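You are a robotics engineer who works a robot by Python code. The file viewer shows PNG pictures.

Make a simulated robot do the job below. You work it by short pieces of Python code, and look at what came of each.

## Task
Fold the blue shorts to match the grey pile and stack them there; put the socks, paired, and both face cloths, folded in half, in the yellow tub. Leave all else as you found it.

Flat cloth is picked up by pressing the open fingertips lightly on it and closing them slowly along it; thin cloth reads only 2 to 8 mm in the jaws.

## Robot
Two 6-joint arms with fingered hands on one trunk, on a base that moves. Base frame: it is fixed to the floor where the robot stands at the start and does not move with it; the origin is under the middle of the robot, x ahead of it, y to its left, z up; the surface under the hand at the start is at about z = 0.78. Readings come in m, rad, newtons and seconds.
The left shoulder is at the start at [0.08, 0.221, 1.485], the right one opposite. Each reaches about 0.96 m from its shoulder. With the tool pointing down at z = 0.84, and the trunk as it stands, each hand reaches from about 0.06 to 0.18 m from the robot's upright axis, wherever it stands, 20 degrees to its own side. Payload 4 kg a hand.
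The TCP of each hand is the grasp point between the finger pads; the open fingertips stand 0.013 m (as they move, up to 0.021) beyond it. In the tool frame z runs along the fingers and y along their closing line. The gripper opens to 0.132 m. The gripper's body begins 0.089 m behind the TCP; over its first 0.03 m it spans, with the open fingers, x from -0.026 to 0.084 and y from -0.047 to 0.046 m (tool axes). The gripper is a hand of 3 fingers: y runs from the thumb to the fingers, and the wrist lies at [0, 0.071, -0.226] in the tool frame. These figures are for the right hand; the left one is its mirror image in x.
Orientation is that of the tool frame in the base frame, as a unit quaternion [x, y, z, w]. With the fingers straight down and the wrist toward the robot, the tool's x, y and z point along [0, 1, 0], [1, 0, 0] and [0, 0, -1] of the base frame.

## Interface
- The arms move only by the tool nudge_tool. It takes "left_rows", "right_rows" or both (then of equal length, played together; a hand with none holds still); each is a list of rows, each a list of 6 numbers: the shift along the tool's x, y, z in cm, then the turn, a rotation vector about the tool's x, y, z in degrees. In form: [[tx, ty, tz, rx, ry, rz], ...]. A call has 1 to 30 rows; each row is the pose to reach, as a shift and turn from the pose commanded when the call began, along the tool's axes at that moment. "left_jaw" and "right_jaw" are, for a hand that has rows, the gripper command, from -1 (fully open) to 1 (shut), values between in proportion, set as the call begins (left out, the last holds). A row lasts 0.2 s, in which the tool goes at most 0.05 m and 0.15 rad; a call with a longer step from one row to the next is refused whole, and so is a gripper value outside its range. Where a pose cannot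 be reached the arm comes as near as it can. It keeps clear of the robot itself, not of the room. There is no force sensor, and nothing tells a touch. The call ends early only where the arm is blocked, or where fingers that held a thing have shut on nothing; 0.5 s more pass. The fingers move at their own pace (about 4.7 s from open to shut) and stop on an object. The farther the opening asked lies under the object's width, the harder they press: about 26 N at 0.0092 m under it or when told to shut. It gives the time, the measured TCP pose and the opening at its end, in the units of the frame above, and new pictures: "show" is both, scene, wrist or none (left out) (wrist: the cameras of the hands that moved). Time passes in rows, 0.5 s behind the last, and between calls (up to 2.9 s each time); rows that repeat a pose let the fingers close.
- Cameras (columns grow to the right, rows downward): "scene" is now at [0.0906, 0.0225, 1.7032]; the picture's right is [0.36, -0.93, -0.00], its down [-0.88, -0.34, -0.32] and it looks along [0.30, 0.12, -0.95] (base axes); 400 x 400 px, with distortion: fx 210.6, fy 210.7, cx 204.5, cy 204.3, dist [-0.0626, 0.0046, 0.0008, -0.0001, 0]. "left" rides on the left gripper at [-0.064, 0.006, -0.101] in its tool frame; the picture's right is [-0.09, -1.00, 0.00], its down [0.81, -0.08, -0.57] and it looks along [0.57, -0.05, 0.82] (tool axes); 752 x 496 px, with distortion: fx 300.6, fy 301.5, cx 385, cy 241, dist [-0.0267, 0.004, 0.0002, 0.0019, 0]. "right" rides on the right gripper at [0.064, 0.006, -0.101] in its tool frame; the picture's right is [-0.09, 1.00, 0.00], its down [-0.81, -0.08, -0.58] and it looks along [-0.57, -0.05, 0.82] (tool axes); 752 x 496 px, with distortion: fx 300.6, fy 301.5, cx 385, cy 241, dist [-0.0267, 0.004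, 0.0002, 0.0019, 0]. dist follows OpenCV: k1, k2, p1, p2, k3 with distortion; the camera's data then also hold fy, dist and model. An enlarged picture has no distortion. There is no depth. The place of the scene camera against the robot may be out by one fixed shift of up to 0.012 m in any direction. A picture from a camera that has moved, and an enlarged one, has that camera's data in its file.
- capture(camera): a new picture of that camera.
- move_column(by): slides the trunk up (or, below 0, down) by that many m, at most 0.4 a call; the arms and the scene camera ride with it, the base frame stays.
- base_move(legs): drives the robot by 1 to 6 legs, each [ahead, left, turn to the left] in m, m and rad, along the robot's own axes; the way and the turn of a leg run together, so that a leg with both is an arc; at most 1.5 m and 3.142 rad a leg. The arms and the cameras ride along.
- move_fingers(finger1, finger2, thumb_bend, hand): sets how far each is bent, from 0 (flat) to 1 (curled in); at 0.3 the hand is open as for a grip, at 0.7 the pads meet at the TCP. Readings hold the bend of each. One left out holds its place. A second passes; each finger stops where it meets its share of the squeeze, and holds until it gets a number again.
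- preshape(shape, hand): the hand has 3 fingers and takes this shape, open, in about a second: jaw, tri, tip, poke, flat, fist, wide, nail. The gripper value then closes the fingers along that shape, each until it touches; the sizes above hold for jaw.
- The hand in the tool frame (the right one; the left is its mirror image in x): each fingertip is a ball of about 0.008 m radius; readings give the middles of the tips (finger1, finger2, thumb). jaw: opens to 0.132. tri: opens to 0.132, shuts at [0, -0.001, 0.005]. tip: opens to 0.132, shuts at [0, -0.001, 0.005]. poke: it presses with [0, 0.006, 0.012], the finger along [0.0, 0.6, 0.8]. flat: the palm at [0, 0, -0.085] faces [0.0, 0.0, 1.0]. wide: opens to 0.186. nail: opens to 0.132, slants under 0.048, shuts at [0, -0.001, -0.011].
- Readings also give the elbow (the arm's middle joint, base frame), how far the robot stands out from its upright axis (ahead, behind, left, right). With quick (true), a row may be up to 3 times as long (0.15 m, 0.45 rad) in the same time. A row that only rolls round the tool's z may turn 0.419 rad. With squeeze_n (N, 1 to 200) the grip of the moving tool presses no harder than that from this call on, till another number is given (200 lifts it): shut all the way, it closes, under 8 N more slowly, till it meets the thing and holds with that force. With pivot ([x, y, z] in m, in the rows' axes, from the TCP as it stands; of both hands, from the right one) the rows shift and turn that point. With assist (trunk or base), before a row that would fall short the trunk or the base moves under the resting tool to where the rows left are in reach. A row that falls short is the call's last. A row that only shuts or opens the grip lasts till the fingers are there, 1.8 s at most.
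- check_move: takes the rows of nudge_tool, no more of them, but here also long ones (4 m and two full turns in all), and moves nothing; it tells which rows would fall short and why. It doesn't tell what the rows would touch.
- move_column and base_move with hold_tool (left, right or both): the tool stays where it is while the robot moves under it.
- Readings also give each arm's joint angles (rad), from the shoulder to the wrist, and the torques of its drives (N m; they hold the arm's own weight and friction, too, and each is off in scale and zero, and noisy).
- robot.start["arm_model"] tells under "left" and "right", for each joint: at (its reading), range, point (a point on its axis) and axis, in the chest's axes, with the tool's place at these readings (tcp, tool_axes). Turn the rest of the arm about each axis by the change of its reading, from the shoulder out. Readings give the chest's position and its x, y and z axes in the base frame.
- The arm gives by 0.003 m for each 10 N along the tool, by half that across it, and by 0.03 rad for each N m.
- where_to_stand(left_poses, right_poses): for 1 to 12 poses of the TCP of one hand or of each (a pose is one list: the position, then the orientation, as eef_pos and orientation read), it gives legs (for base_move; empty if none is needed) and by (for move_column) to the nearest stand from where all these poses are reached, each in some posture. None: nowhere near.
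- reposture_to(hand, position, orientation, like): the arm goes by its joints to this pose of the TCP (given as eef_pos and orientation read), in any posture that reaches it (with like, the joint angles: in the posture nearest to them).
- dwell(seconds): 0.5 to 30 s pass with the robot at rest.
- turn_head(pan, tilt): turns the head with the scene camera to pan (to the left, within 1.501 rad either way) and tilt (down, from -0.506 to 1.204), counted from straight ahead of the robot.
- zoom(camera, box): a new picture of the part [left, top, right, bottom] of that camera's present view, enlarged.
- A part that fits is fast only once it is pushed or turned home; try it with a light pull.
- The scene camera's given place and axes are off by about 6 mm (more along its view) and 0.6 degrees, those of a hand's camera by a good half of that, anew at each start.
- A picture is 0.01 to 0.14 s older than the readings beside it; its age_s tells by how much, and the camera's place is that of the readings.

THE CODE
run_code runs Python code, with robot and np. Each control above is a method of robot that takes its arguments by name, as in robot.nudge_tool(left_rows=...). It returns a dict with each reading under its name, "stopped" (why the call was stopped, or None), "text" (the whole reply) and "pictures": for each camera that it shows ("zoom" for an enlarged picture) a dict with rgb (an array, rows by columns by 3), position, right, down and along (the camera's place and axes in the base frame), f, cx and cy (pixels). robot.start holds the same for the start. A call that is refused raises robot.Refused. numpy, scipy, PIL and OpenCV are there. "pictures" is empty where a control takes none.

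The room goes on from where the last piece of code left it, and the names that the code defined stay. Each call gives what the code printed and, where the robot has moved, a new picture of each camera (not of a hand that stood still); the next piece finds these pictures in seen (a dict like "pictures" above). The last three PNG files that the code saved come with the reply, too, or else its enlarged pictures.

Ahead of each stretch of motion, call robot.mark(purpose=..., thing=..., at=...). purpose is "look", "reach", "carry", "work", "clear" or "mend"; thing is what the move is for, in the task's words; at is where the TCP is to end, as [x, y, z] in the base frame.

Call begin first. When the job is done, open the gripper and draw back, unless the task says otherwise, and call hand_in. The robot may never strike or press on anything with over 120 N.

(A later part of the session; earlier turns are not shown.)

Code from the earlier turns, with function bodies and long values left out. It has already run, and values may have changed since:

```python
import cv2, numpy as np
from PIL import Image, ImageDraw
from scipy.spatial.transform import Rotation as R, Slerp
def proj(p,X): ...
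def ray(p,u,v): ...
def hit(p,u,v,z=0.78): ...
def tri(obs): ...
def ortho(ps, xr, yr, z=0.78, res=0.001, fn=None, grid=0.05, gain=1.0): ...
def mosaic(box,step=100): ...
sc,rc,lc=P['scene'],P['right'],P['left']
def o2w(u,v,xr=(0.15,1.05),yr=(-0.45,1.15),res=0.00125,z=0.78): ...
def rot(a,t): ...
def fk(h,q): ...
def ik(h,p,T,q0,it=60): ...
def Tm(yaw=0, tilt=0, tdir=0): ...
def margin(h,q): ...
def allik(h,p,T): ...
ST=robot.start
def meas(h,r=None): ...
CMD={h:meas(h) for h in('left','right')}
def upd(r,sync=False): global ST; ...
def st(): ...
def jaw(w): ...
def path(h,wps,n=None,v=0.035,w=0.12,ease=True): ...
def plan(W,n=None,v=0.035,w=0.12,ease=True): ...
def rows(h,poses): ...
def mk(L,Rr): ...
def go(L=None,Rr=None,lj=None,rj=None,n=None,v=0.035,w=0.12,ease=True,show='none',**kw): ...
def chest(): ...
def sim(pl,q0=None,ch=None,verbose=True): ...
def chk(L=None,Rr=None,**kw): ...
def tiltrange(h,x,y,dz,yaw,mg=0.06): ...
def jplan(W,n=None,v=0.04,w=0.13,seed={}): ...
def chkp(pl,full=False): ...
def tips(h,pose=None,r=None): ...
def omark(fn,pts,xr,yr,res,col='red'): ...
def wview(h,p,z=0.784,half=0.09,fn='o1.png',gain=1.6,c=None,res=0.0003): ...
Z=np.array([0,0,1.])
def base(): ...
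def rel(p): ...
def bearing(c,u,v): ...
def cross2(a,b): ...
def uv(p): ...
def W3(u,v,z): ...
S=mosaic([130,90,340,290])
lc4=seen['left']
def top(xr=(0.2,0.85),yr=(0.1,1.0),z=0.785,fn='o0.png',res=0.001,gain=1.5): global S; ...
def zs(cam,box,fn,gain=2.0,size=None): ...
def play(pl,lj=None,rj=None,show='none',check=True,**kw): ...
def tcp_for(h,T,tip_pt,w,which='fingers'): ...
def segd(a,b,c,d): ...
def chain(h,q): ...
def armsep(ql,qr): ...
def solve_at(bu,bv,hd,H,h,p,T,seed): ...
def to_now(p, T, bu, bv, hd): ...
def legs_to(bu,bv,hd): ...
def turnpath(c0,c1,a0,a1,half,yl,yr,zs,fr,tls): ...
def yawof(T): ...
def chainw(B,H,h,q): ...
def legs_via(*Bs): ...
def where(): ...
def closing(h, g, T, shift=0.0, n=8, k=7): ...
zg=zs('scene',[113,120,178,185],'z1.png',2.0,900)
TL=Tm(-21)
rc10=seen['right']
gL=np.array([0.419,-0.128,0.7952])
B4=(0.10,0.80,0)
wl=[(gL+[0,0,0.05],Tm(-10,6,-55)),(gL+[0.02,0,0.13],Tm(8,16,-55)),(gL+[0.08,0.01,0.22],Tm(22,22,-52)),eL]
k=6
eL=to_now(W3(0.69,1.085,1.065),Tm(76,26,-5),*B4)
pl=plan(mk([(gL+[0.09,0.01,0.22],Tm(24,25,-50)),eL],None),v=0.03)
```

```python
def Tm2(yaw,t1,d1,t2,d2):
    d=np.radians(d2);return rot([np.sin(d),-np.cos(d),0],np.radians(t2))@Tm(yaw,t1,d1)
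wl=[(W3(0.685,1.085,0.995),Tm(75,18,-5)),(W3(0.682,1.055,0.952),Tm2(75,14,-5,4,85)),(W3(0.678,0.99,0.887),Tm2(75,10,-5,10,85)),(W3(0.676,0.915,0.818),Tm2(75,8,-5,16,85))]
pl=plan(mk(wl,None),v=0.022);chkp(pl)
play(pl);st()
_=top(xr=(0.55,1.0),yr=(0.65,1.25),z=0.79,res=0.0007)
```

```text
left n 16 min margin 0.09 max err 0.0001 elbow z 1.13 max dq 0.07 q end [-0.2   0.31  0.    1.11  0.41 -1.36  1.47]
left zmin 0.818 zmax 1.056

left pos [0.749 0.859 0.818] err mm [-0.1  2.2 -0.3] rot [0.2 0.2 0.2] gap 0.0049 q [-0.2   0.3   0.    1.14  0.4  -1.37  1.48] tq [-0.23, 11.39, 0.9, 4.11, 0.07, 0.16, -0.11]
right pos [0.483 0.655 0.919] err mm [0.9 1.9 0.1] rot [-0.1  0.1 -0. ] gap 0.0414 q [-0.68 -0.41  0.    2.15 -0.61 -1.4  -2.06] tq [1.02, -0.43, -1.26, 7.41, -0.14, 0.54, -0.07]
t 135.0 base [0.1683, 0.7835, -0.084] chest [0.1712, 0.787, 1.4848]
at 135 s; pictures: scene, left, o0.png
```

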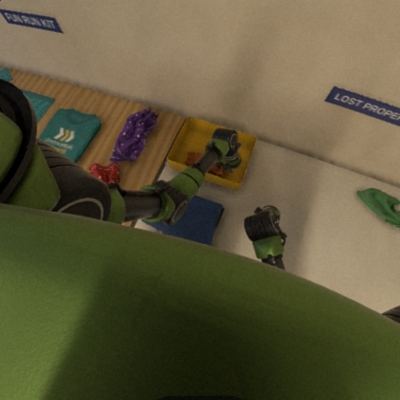

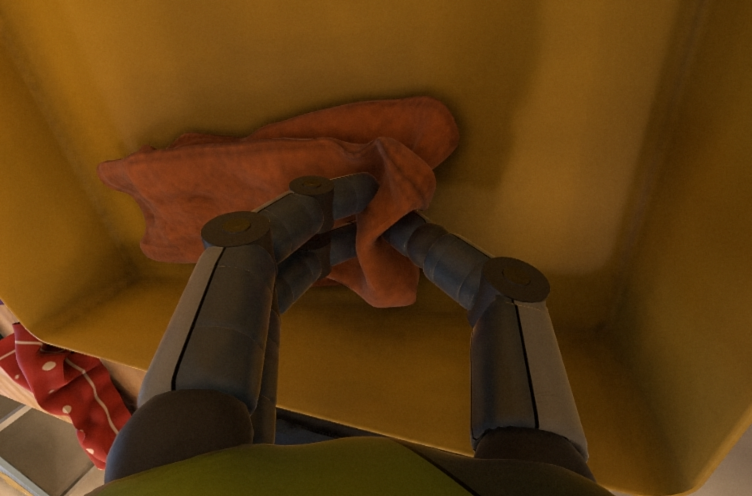

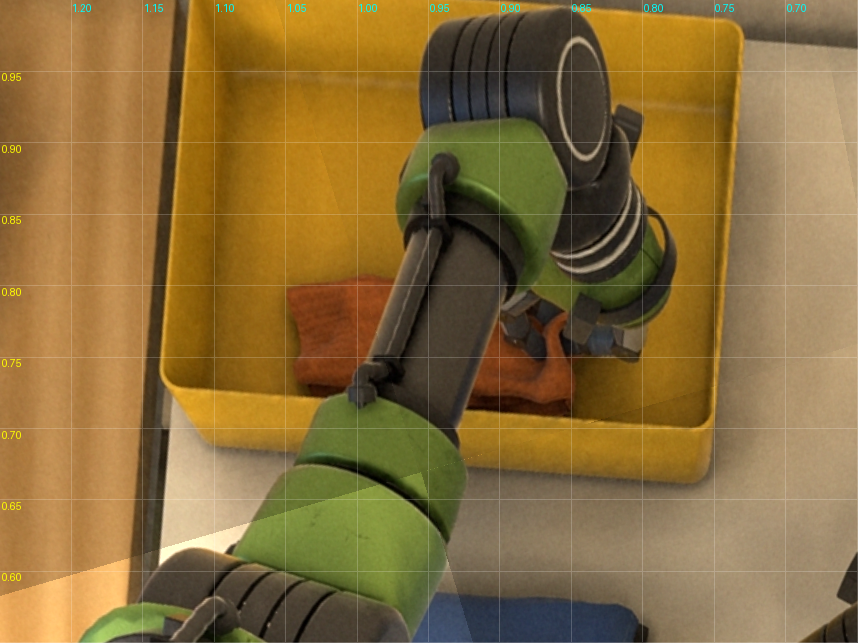

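```python
robot.mark(purpose='clear',thing='socks',at=list(W3(0.66,0.91,0.94)))
T_=CMD['left'][1]
pl=plan(mk([(W3(0.670,0.911,0.817),T_)],None),n=5)
a=pl['left'][-1][0];sl_=Slerp([0,1],R.from_matrix([T_,Tm(85,10,-5)]))
pl['left']+=[(a+(W3(0.66,0.915,0.94)-a)*t,sl_(t).as_matrix()) for t in(0.07,0.22,0.42,0.64,0.85,1)]
play(pl,lj=jaw(0.04));st()
zg2=zs('scene',[345,175,400,230],'z1.png',2.2,900)
Image.fromarray(np.clip(lc['rgb'][0:130,290:490]*2.6,0,255).astype(np.uint8)).resize((900,585),Image.LANCZOS).save('z2.png')
Image.fromarray(np.clip(lc4['rgb'][380:496,590:752]*2.8,0,255).astype(np.uint8)).resize((900,644),Image.LANCZOS).save('z3.png')
```

```text
left pos [0.733 0.86  0.94 ] err mm [0.1 2.3 0. ] rot [ 0.1 -0.1 -0.1] gap 0.0393 q [-0.07  0.15  0.    1.66  0.68 -1.57  1.66] tq [0.14, 9.13, 0.64, 5.2, 0.52, 0.22, -0.15]
right pos [0.483 0.656 0.919] err mm [0.8 2.2 0.2] rot [-0.1  0.1 -0. ] gap 0.0414 q [-0.68 -0.41  0.    2.15 -0.61 -1.4  -2.06] tq [0.34, 0.64, -0.83, 7.1, -0.27, 0.43, -0.09]
t 138.6 base [0.1683, 0.7835, -0.084] chest [0.1707, 0.7875, 1.4848]
at 139 s; pictures: scene, left, z1.png, z2.png, z3.png
```

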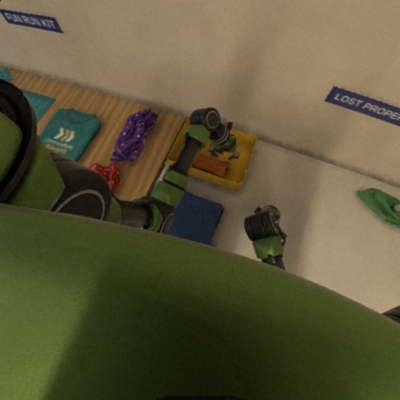

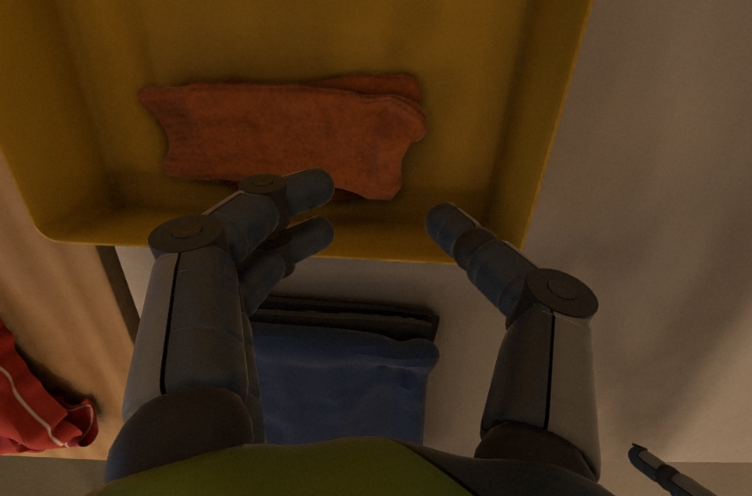

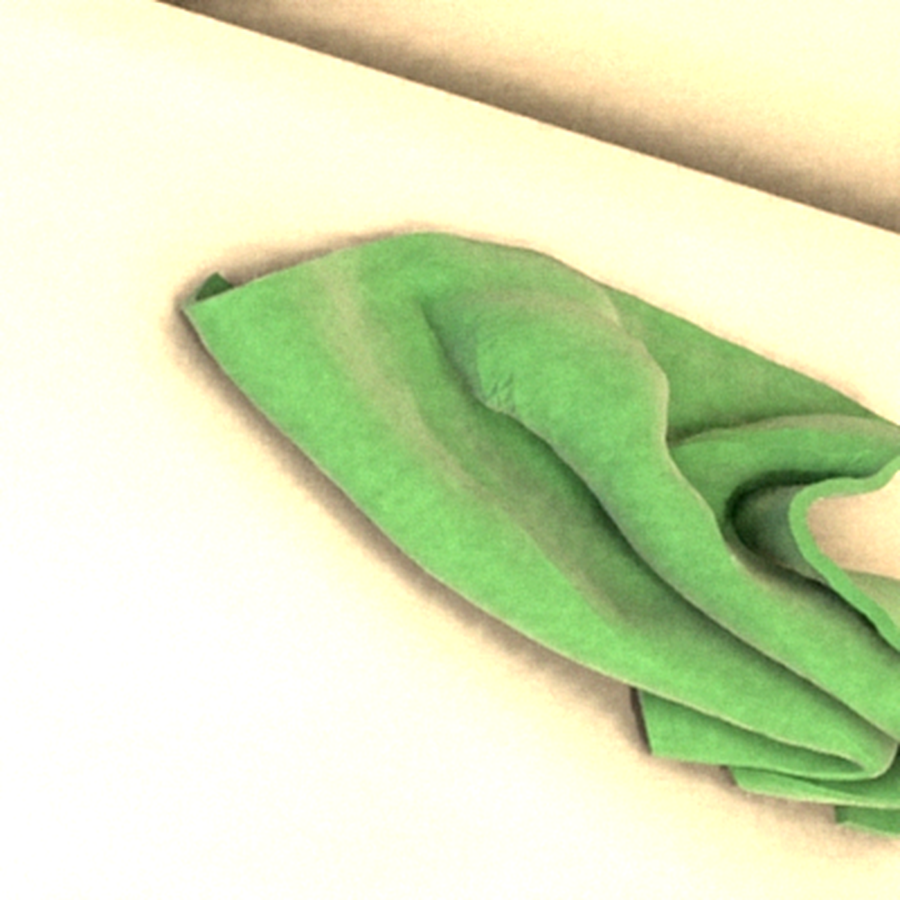

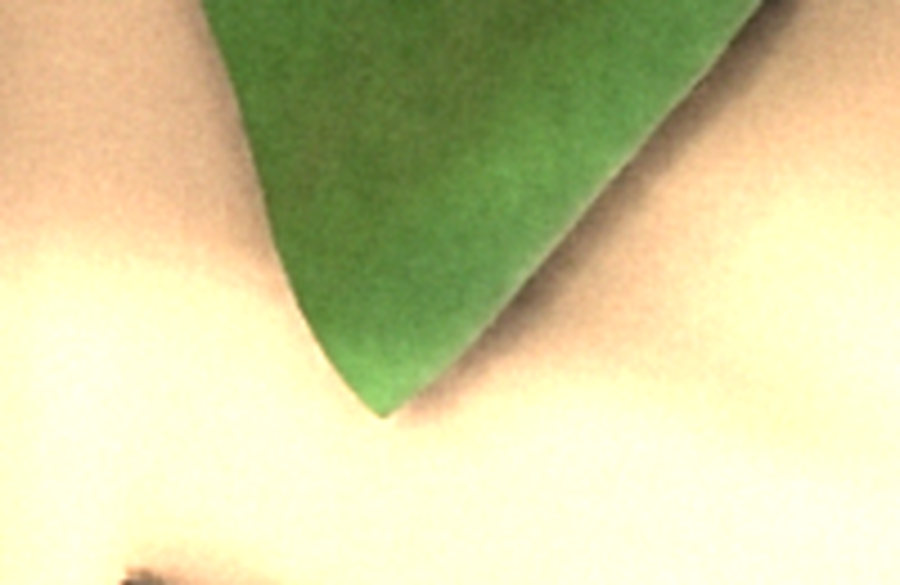

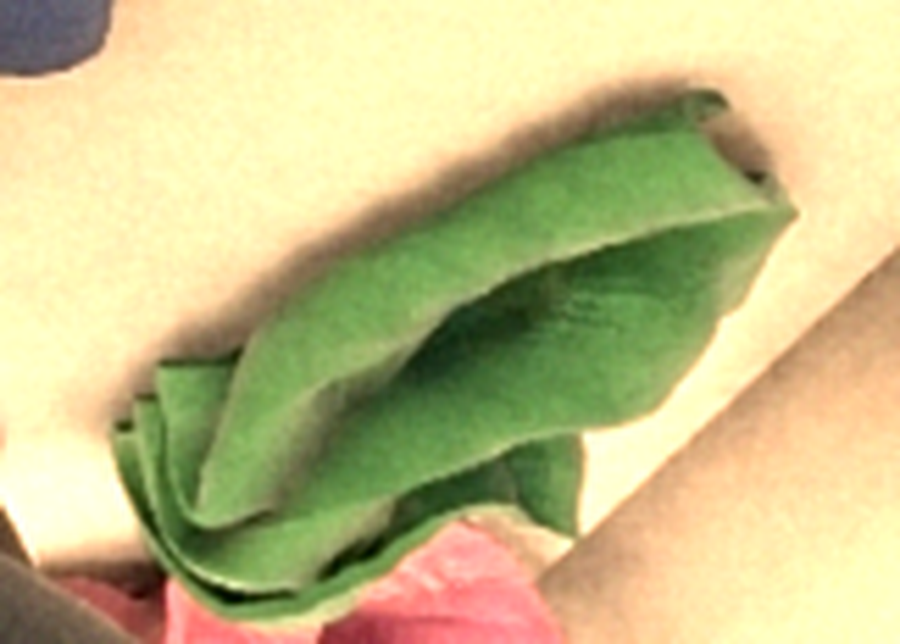

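```python
B5=(0.10,0.28,0)
hr=to_now(W3(0.72,0.07,0.94),Tm(150,12,-5),*B5);hl=to_now(W3(0.50,0.56,0.96),Tm(130,8,-5),*B5)
print(uv(hr[0]),uv(hl[0]))
pl=plan(mk([hl],[hr]),v=0.04);chkp(pl)
robot.mark(purpose='reach',thing='green face cloth',at=list(W3(0.72,0.07,0.94)))
play(pl,rj=jaw(0.05))
r=upd(robot.base_move(legs=legs_via(B5)),True);where()
zs('right',[150,100,600,400],'z1.png',1.7,1100)
```

```text
[0.723 0.583] [0.504 1.074]
left n 10 min margin 0.41 max err 0.0002 elbow z 1.11 max dq 0.08 q end [ 0.42 -0.3   0.    2.16  0.7  -1.46  1.97]
right n 10 min margin 0.44 max err 0.0000 elbow z 1.11 max dq 0.10 q end [-0.09  0.15  0.    1.61 -0.42 -0.97 -2.48]
left zmin 0.941 zmax 0.960
right zmin 0.920 zmax 0.940

base [0.1   0.283] 0.2 H 1.4848 L [0.499 0.561] 0.96 R [0.72  0.072] 0.939
at 145 s; pictures: scene, right, left, z1.png
```

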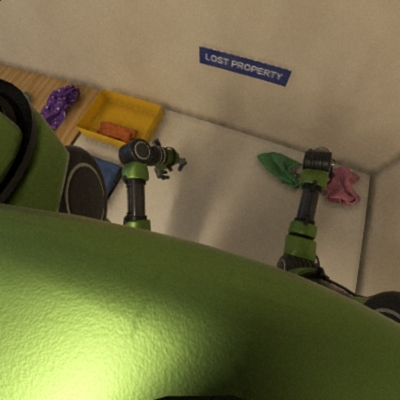

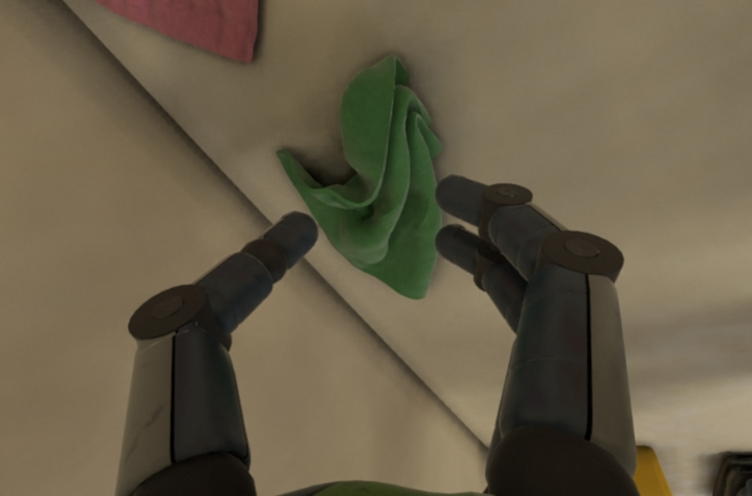

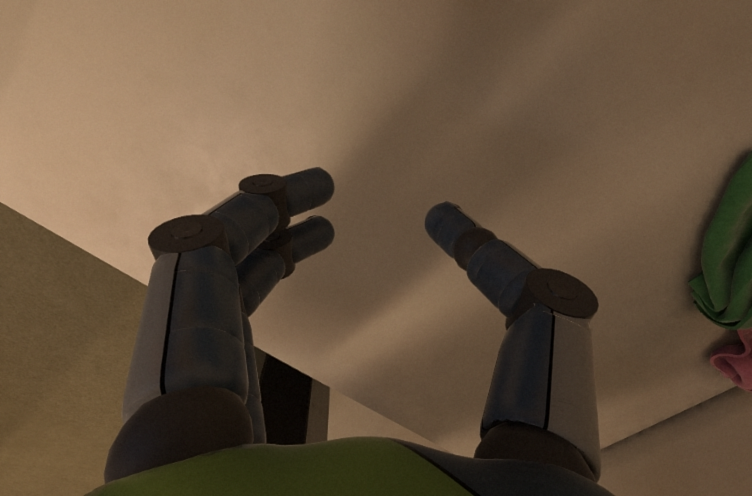

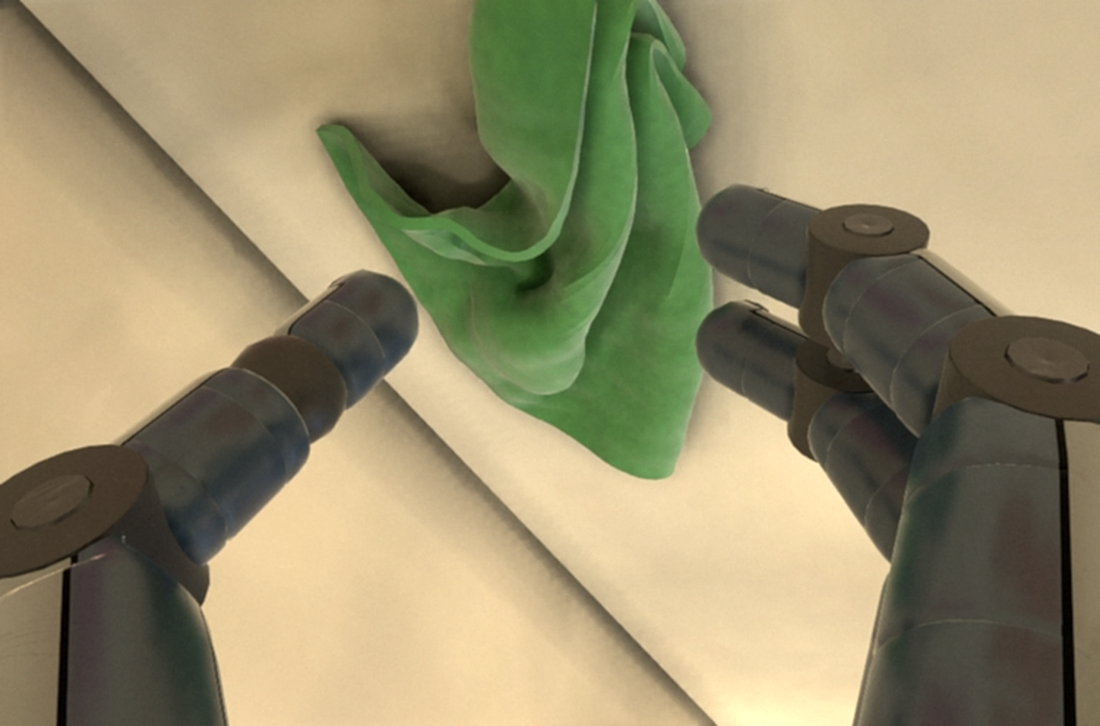

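```python
rc11=seen['right'];lc11=seen['left'];sc11=seen['scene']
za=zs('right',[260,40,470,200],'z1.png',2.0,1100);zb=zs('left',[660,230,752,350],'z2.png',3.4,1100);zc_=zs('scene',[250,135,315,200],'z3.png',2.2,900)
```

```text
at 145 s; pictures: z1.png, z2.png, z3.png
```

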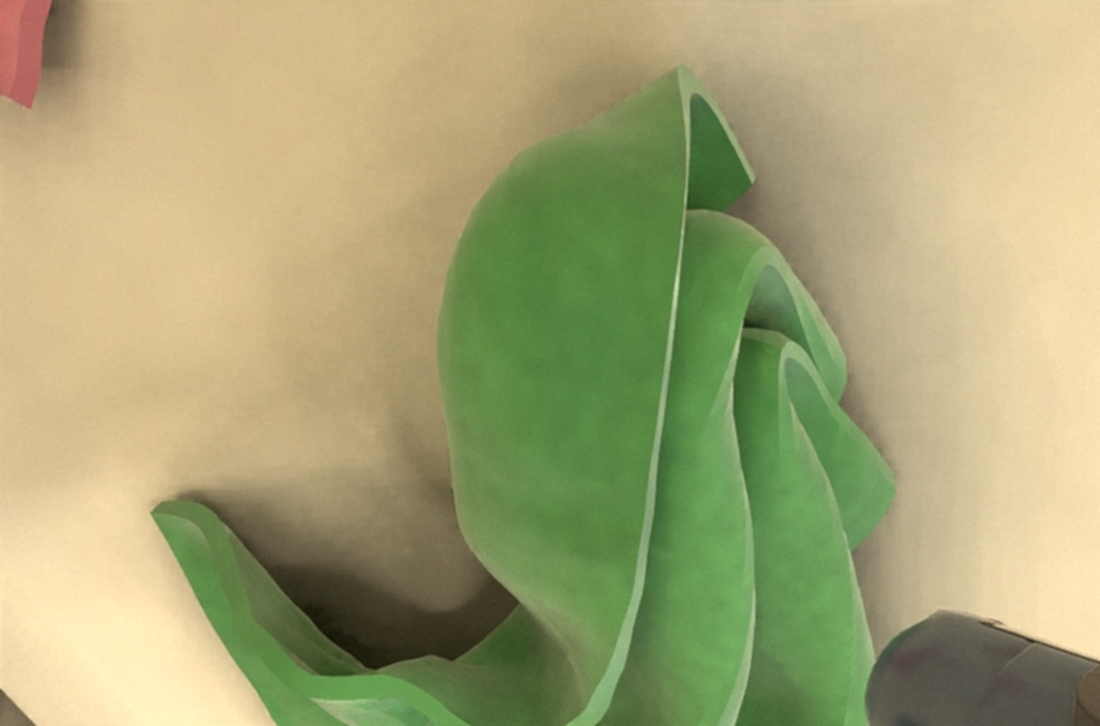

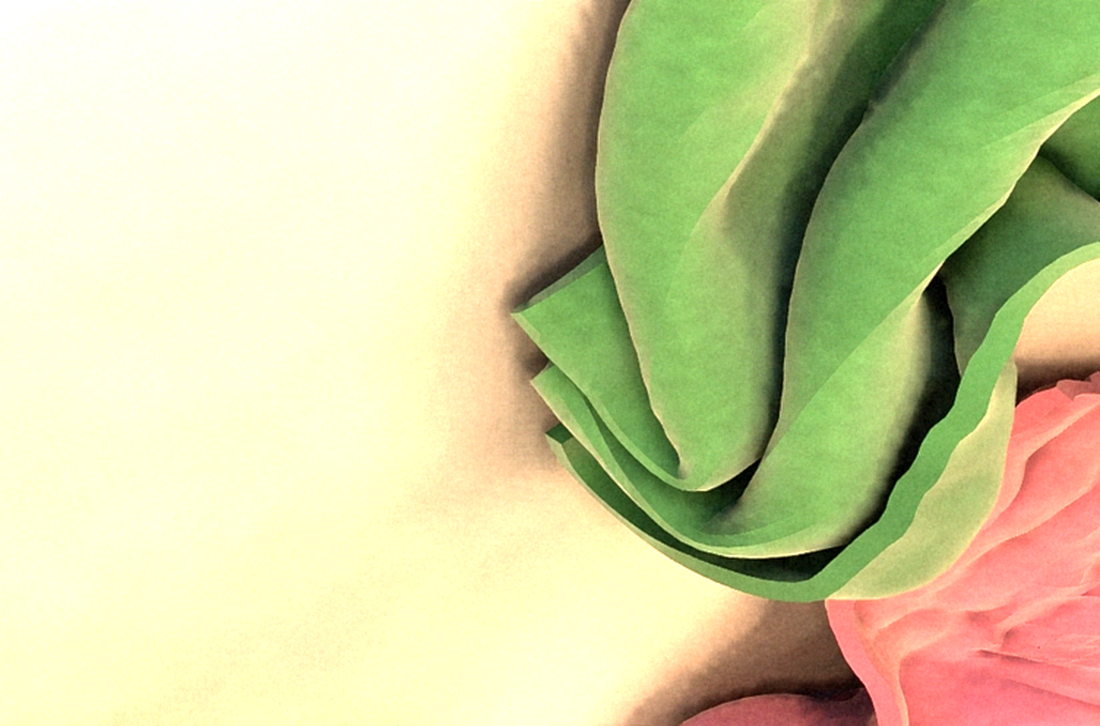

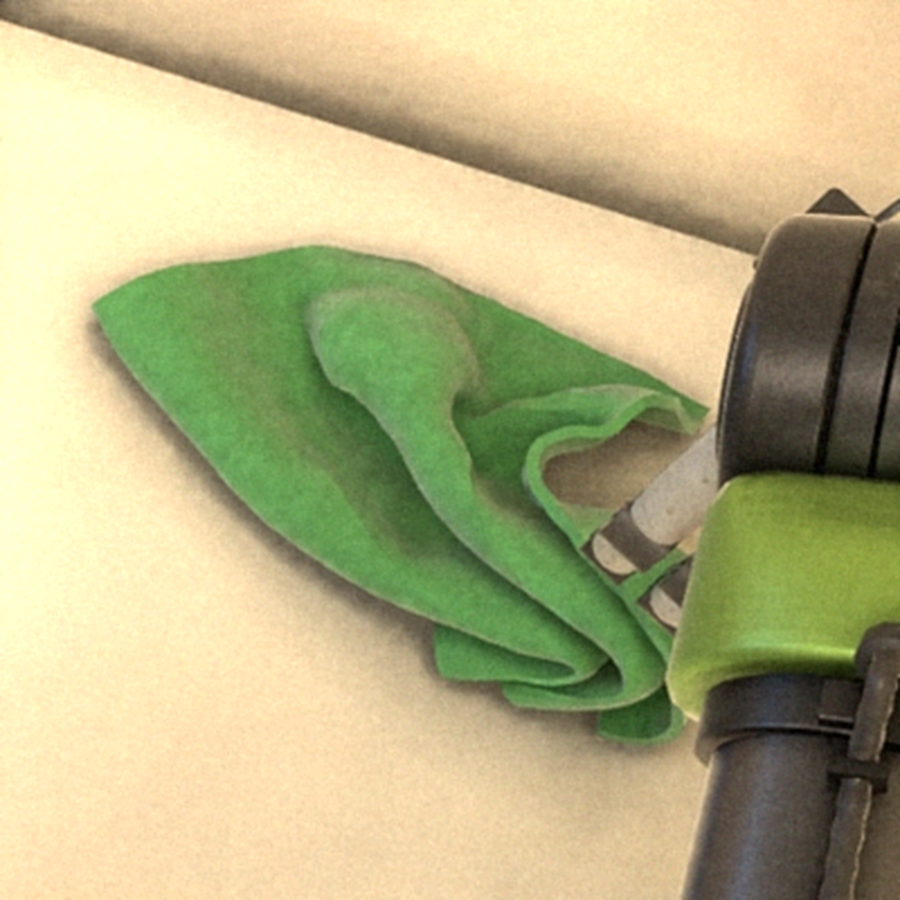

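```python
def ob(z,u,v,size): k=z['rgb'].shape[1]/size;return (z,(u+0.5)*k-0.5,(v+0.5)*k-0.5)
def show(n,obs):
    X,e=tri(obs);print(n,'xyz',X.round(4),'uv',uv(X).round(3),'res mm',(np.array(e)*1000).round(1));return X
show('C3',[ob(za,755,182,1100),ob(zb,547,433,1100),ob(zc_,597,738,900)])
show('C3 arch top',[ob(za,682,70,1100),ob(zb,820,598,1100)])
show('C2',[ob(za,845,385,1100),ob(zb,532,380,1100),ob(zc_,505,697,900)])
show('C1',[ob(za,895,485,1100),ob(zb,513,315,1100),ob(zc_,440,678,900)])
show('G2 outer',[ob(za,152,513,1100),ob(zc_,710,410,900),ob(zg,650,181,900)])
show('G2 tip',[ob(za,205,505,1100),ob(zc_,700,432,900),ob(zg,650,210,900)])
show('G2 arch',[ob(za,310,690,1100),ob(zc_,650,397,900),ob(zg,560,205,900)])
ortho([za],(0.66,0.88),(-0.08,0.1),z=0.80,res=0.0003,fn='o1.png',gain=1.8,grid=0.02)
```

```text
C3 xyz [ 0.718 -0.009  0.773] uv [0.716 0.049] res mm [5.8 0.8 5.4]
C3 arch top xyz [ 0.719 -0.028  0.823] uv [0.719 0.031] res mm [6.2 6.2]
C2 xyz [0.719 0.027 0.781] uv [0.715 0.086] res mm [6.7 3.1 4.5]
C1 xyz [0.722 0.049 0.778] uv [0.716 0.108] res mm [5.9 2.  4.6]
G2 outer xyz [ 0.844 -0.026  0.801] uv [0.843 0.043] res mm [3.7 3.8 1.5]
G2 tip xyz [ 0.83  -0.021  0.804] uv [0.829 0.047] res mm [3.8 2.7 1.4]
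G2 arch xyz [0.813 0.01  0.843] uv [0.81  0.077] res mm [2.3 3.1 0.8]
at 145 s; pictures: o1.png
```

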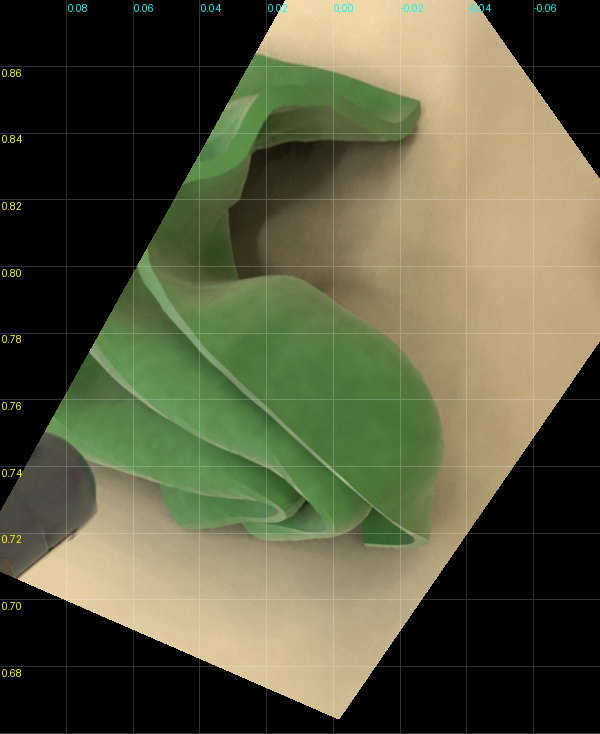

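```python
r=upd(robot.base_move(legs=[[0.045,0,0]]),True);where()
TR=Tm(164,10,-5);gR=np.array([0.840,-0.011,0.804])
robot.mark(purpose='reach',thing='green face cloth',at=list(gR))
pl=plan(mk(None,[(gR-TR[:,2]*0.045,TR)]),v=0.025);chkp(pl)
sim({'right':[pl['right'][-1],(gR,TR)]})
play(pl,rj=jaw(0.04));st()
zd=zs('right',[220,80,540,290],'z1.png',1.9,1100)
def overlay(z,fn,pts,col='red'):
    I=Image.open(fn);D=ImageDraw.Draw(I);k=I.size[0]/z['rgb'].shape[1]
    for p in pts:
        q,d=proj(z,p);q=(q+0.5)*k;r_=0.008/d*z['f']*k;D.ellipse([q[0]-r_,q[1]-r_,q[0]+r_,q[1]+r_],outline=col,width=2)
    I.save(fn)
overlay(zd,'z1.png',tips('right'),'yellow');overlay(zd,'z1.png',tips('right',(gR,TR)))
```

```text
base [0.143 0.284] -0.1 H 1.4848 L [0.543 0.563] 0.96 R [0.763 0.074] 0.94
right n 7 min margin 0.24 max err 0.0000 elbow z 1.12 max dq 0.11 q end [-0.02  0.37  0.    1.04 -0.26 -0.57 -2.76]
right zmin 0.848 zmax 0.934

right n 2 min margin 0.24 max err 0.0000 elbow z 1.15 max dq 0.59 q end [-0.02  0.46  0.    0.75 -0.38 -0.38 -2.63]
left pos [0.589 0.517 0.959] err mm [ 1.1  0.  -0.5] rot [ 0.1  0.2 -0. ] gap 0.0393 q [ 0.43 -0.31  0.    2.17  0.71 -1.47  1.96] tq [-0.45, 3.03, 0.17, 4.67, 0.31, 0.28, -0.19]
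right pos [ 0.833 -0.011  0.847] err mm [ 0.9 -0.4 -1.2] rot [ 0.1  0.1 -0.1] gap 0.0397 q [-0.02  0.35  0.    1.07 -0.25 -0.58 -2.76] tq [1.01, 15.03, -0.95, 7.31, -0.11, 0.95, 0.05]
t 148.4 base [0.1656, 0.2714, -0.084] chest [0.1704, 0.2729, 1.4848]
at 148 s; pictures: scene, right, left, z1.png
```

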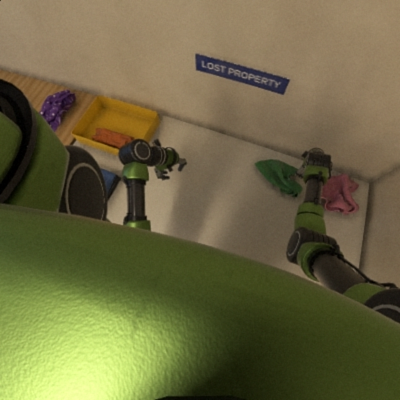

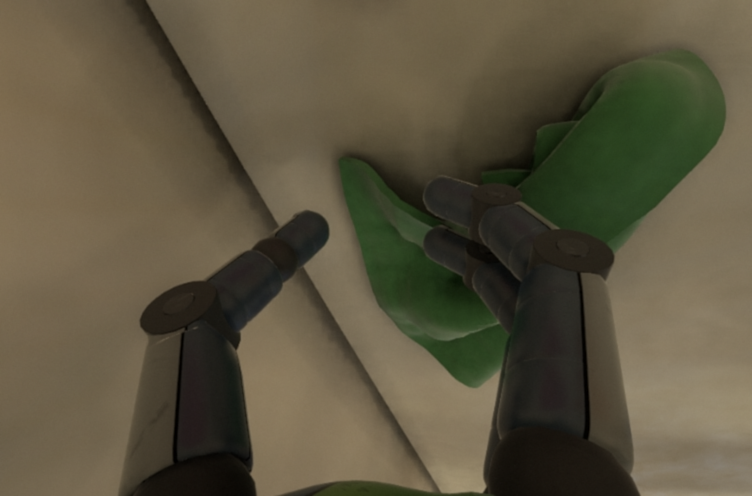

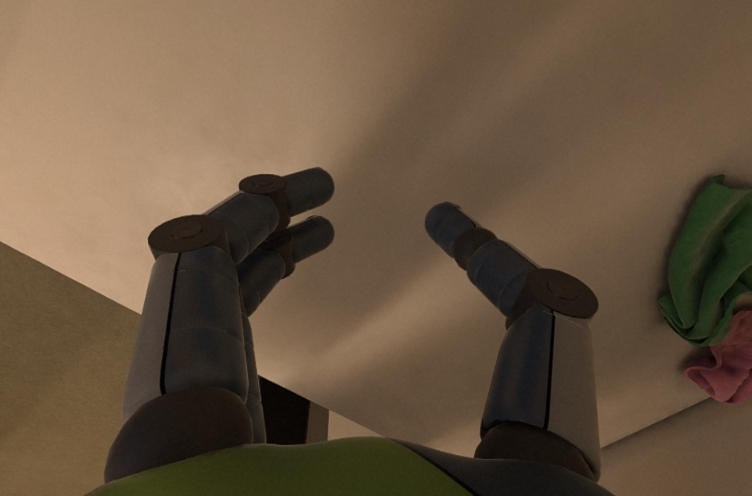

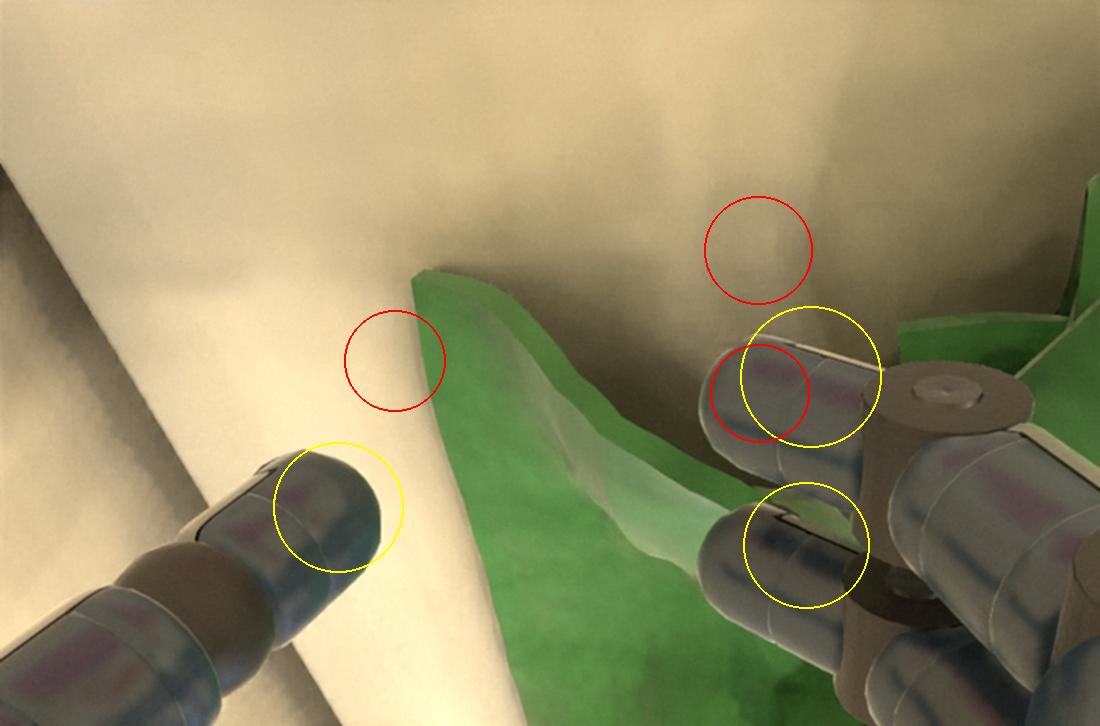

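```python
ze=zs('left',[250,130,520,310],'z2.png',2.6,1100);overlay(ze,'z2.png',tips('left'),'yellow')
X=show('G2',[ob(za,152,513,1100),ob(zd,415,278,1100)])
X=show('G2 bend',[ob(za,205,505,1100),ob(zd,490,285,1100)])
ortho([zd],(0.78,0.90),(-0.06,0.06),z=0.79,res=0.0002,fn='o1.png',gain=1.8,grid=0.02);omark('o1.png',tips('right',(gR,TR)),(0.78,0.90),(-0.06,0.06),0.0002)
zf=zs('scene',[255,145,315,205],'z3.png',2.2,900)
```

```text
G2 xyz [ 0.872 -0.023  0.774] uv [0.871 0.049] res mm [2.1 2.1]
G2 bend xyz [ 0.859 -0.017  0.774] uv [0.858 0.053] res mm [2.1 2.1]
at 148 s; pictures: z2.png, o1.png, z3.png
```

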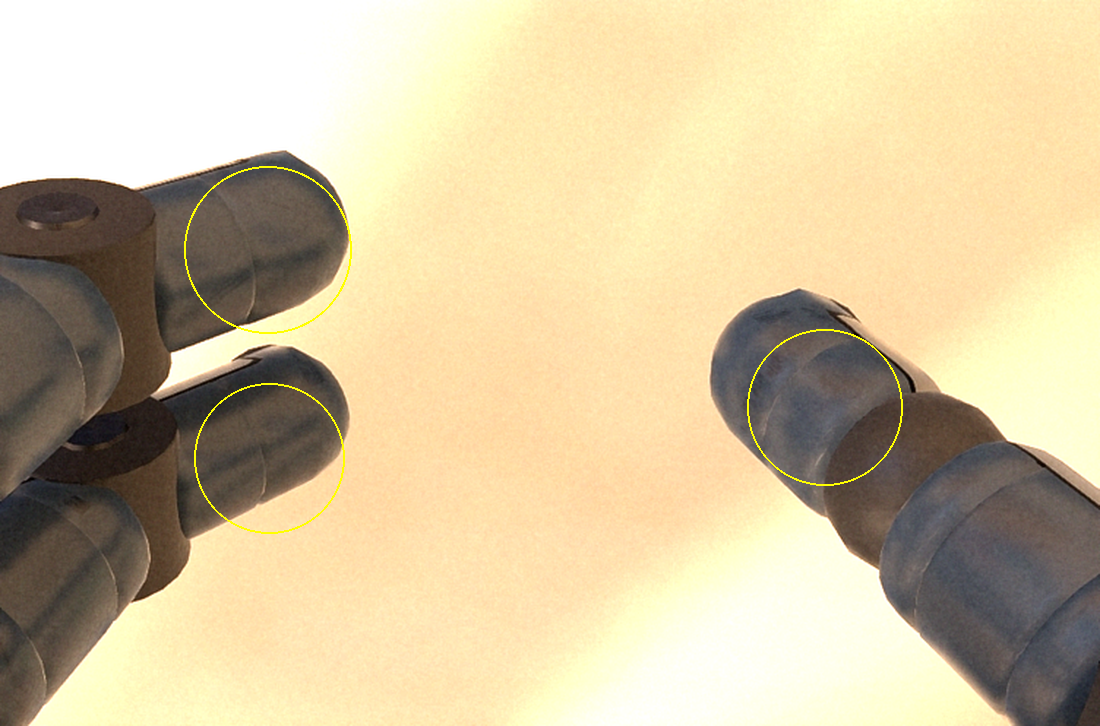

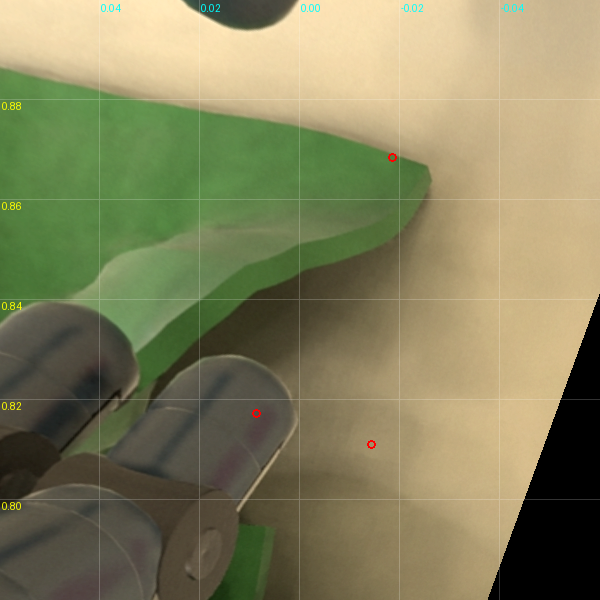

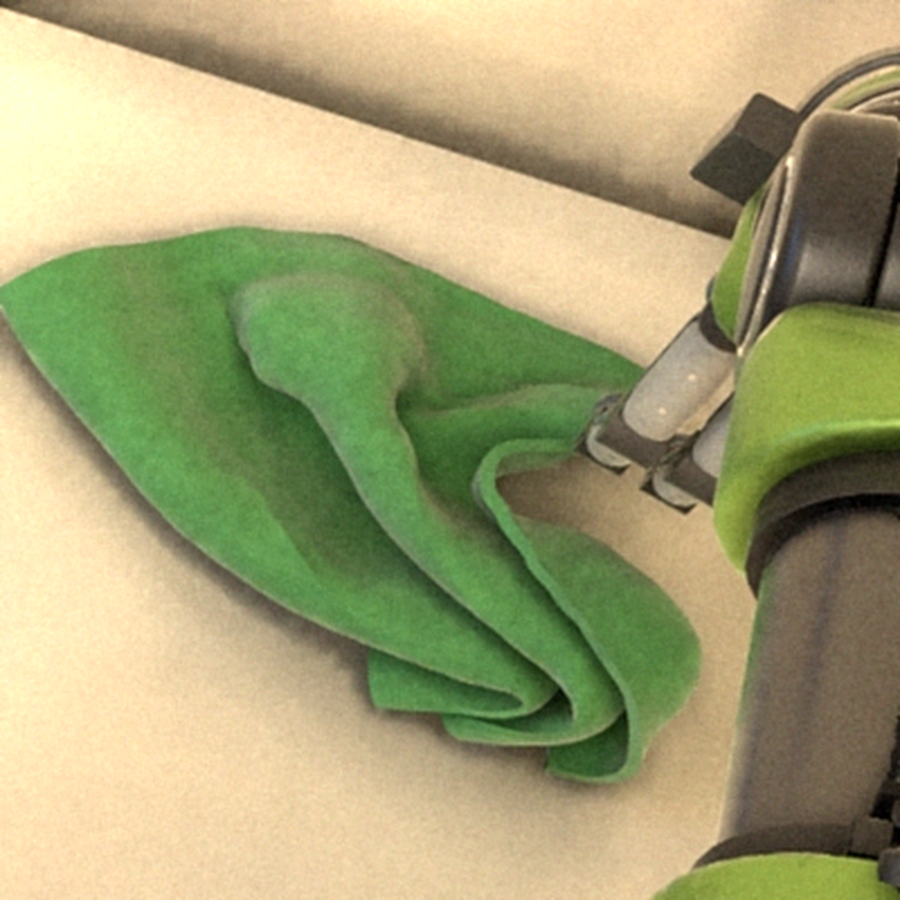

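```python
TR=Tm(166,14,-5);gR=np.array([0.856,-0.004,0.8025])
go(None,[(gR-TR[:,2]*0.025,TR),(gR,TR)],rj=jaw(0.044),v=0.014);st()
play({'right':[(gR-0.0012*i*Z,TR) for i in(0,0,0,1,1,2,2,3,3)]},rj=1);st()
zs('right',[220,80,540,290],'z1.png',1.9,1100)
```

```text
left pos [0.588 0.517 0.959] err mm [ 0.9  0.1 -0.6] rot [ 0.1  0.2 -0. ] gap 0.0393 q [ 0.43 -0.31  0.    2.17  0.71 -1.47  1.96] tq [-0.07, 3.05, 0.22, 4.5, 0.23, 0.3, -0.13]
right pos [ 0.857 -0.004  0.802] err mm [ 1.2  0.  -0.2] rot [-0.1 -0.1  0.2] gap 0.0433 q [-0.03  0.47  0.    0.72 -0.46 -0.28 -2.56] tq [0.73, 14.74, -1.12, 5.67, 0.01, 0.71, -0.06]
t 150.2 base [0.1656, 0.2714, -0.084] chest [0.1701, 0.273, 1.4848]
left pos [0.589 0.517 0.959] err mm [ 1.3  0.  -0.6] rot [ 0.1  0.2 -0. ] gap 0.0393 q [ 0.43 -0.31  0.    2.17  0.71 -1.47  1.96] tq [-0.28, 2.67, 0.47, 5.11, 0.47, 0.39, -0.1]
right pos [ 0.857 -0.004  0.799] err mm [ 1.3 -0.1 -0.1] rot [-0.  -0.1  0.2] gap 0.0 q [-0.03  0.47  0.    0.7  -0.49 -0.27 -2.53] tq [0.17, 15.96, -0.34, 6.54, 0.11, 0.71, -0.17]
t 154.3 base [0.1656, 0.2714, -0.084] chest [0.1708, 0.2729, 1.4848]
at 155 s; pictures: scene, right, z1.png
```

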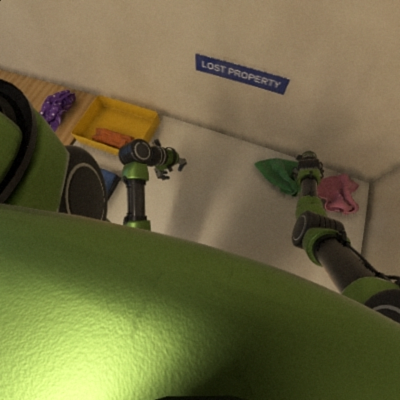

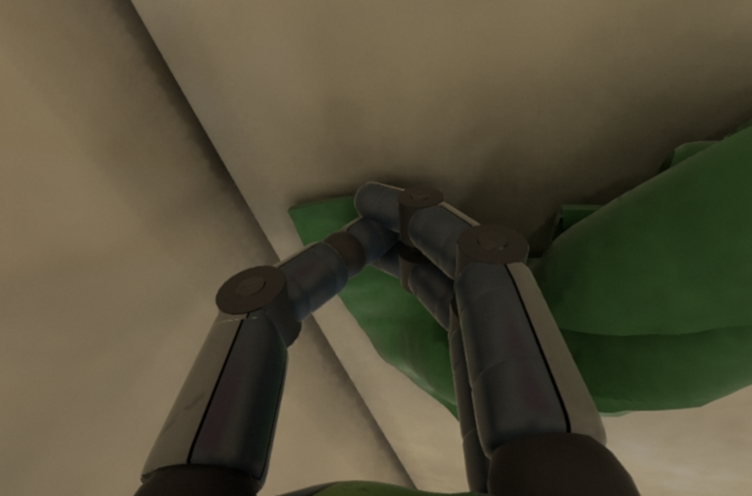

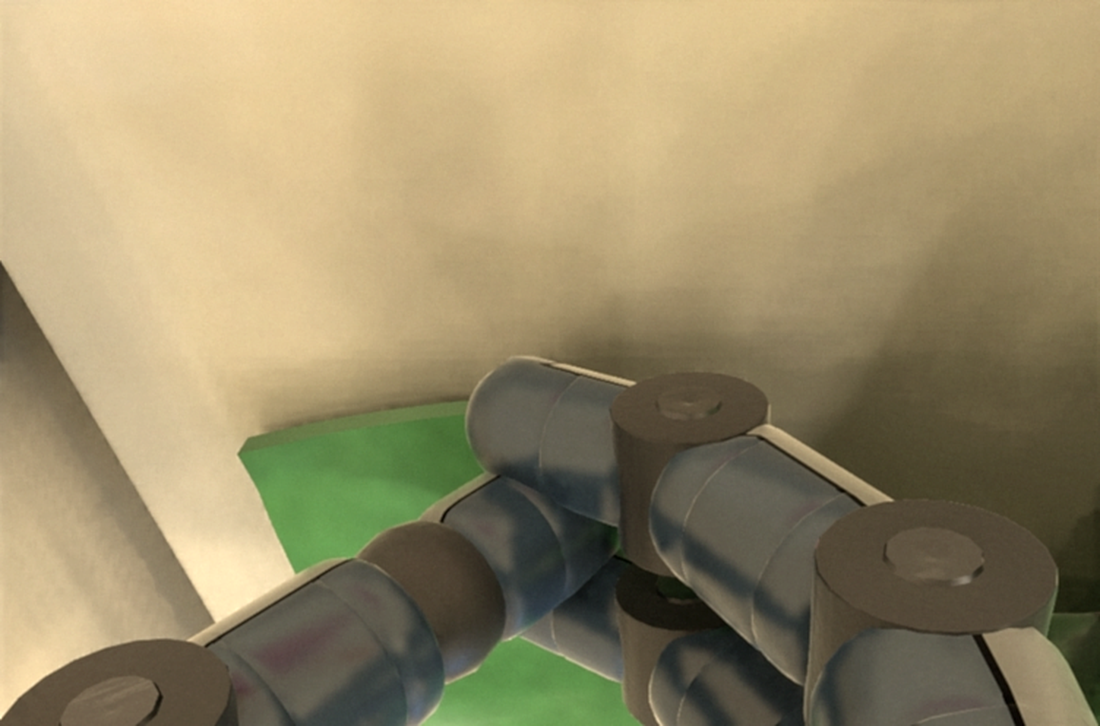

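```python
rc12=seen['right']
print(hit(rc12,289,209,0.785),hit(rc12,355,196,0.785),hit(rc12,378,355,0.785),'edge',hit(rc12,210,150,0.781),hit(rc12,400,470,0.781))
ortho([rc12],(0.76,0.96),(-0.08,0.12),z=0.786,res=0.0003,fn='o1.png',gain=1.8,grid=0.02);omark('o1.png',tips('right'),(0.76,0.96),(-0.08,0.12),0.0003)
zf=zs('scene',[255,145,315,205],'z3.png',2.2,900)
zs('left',[640,150,752,380],'z2.png',3.4,1100)
```

```text
[ 0.909 -0.013  0.785] [ 0.872 -0.013  0.785] [0.906 0.107 0.785] edge [ 0.937 -0.049  0.781] [0.973 0.362 0.781]
at 157 s; pictures: o1.png, z3.png, z2.png
```

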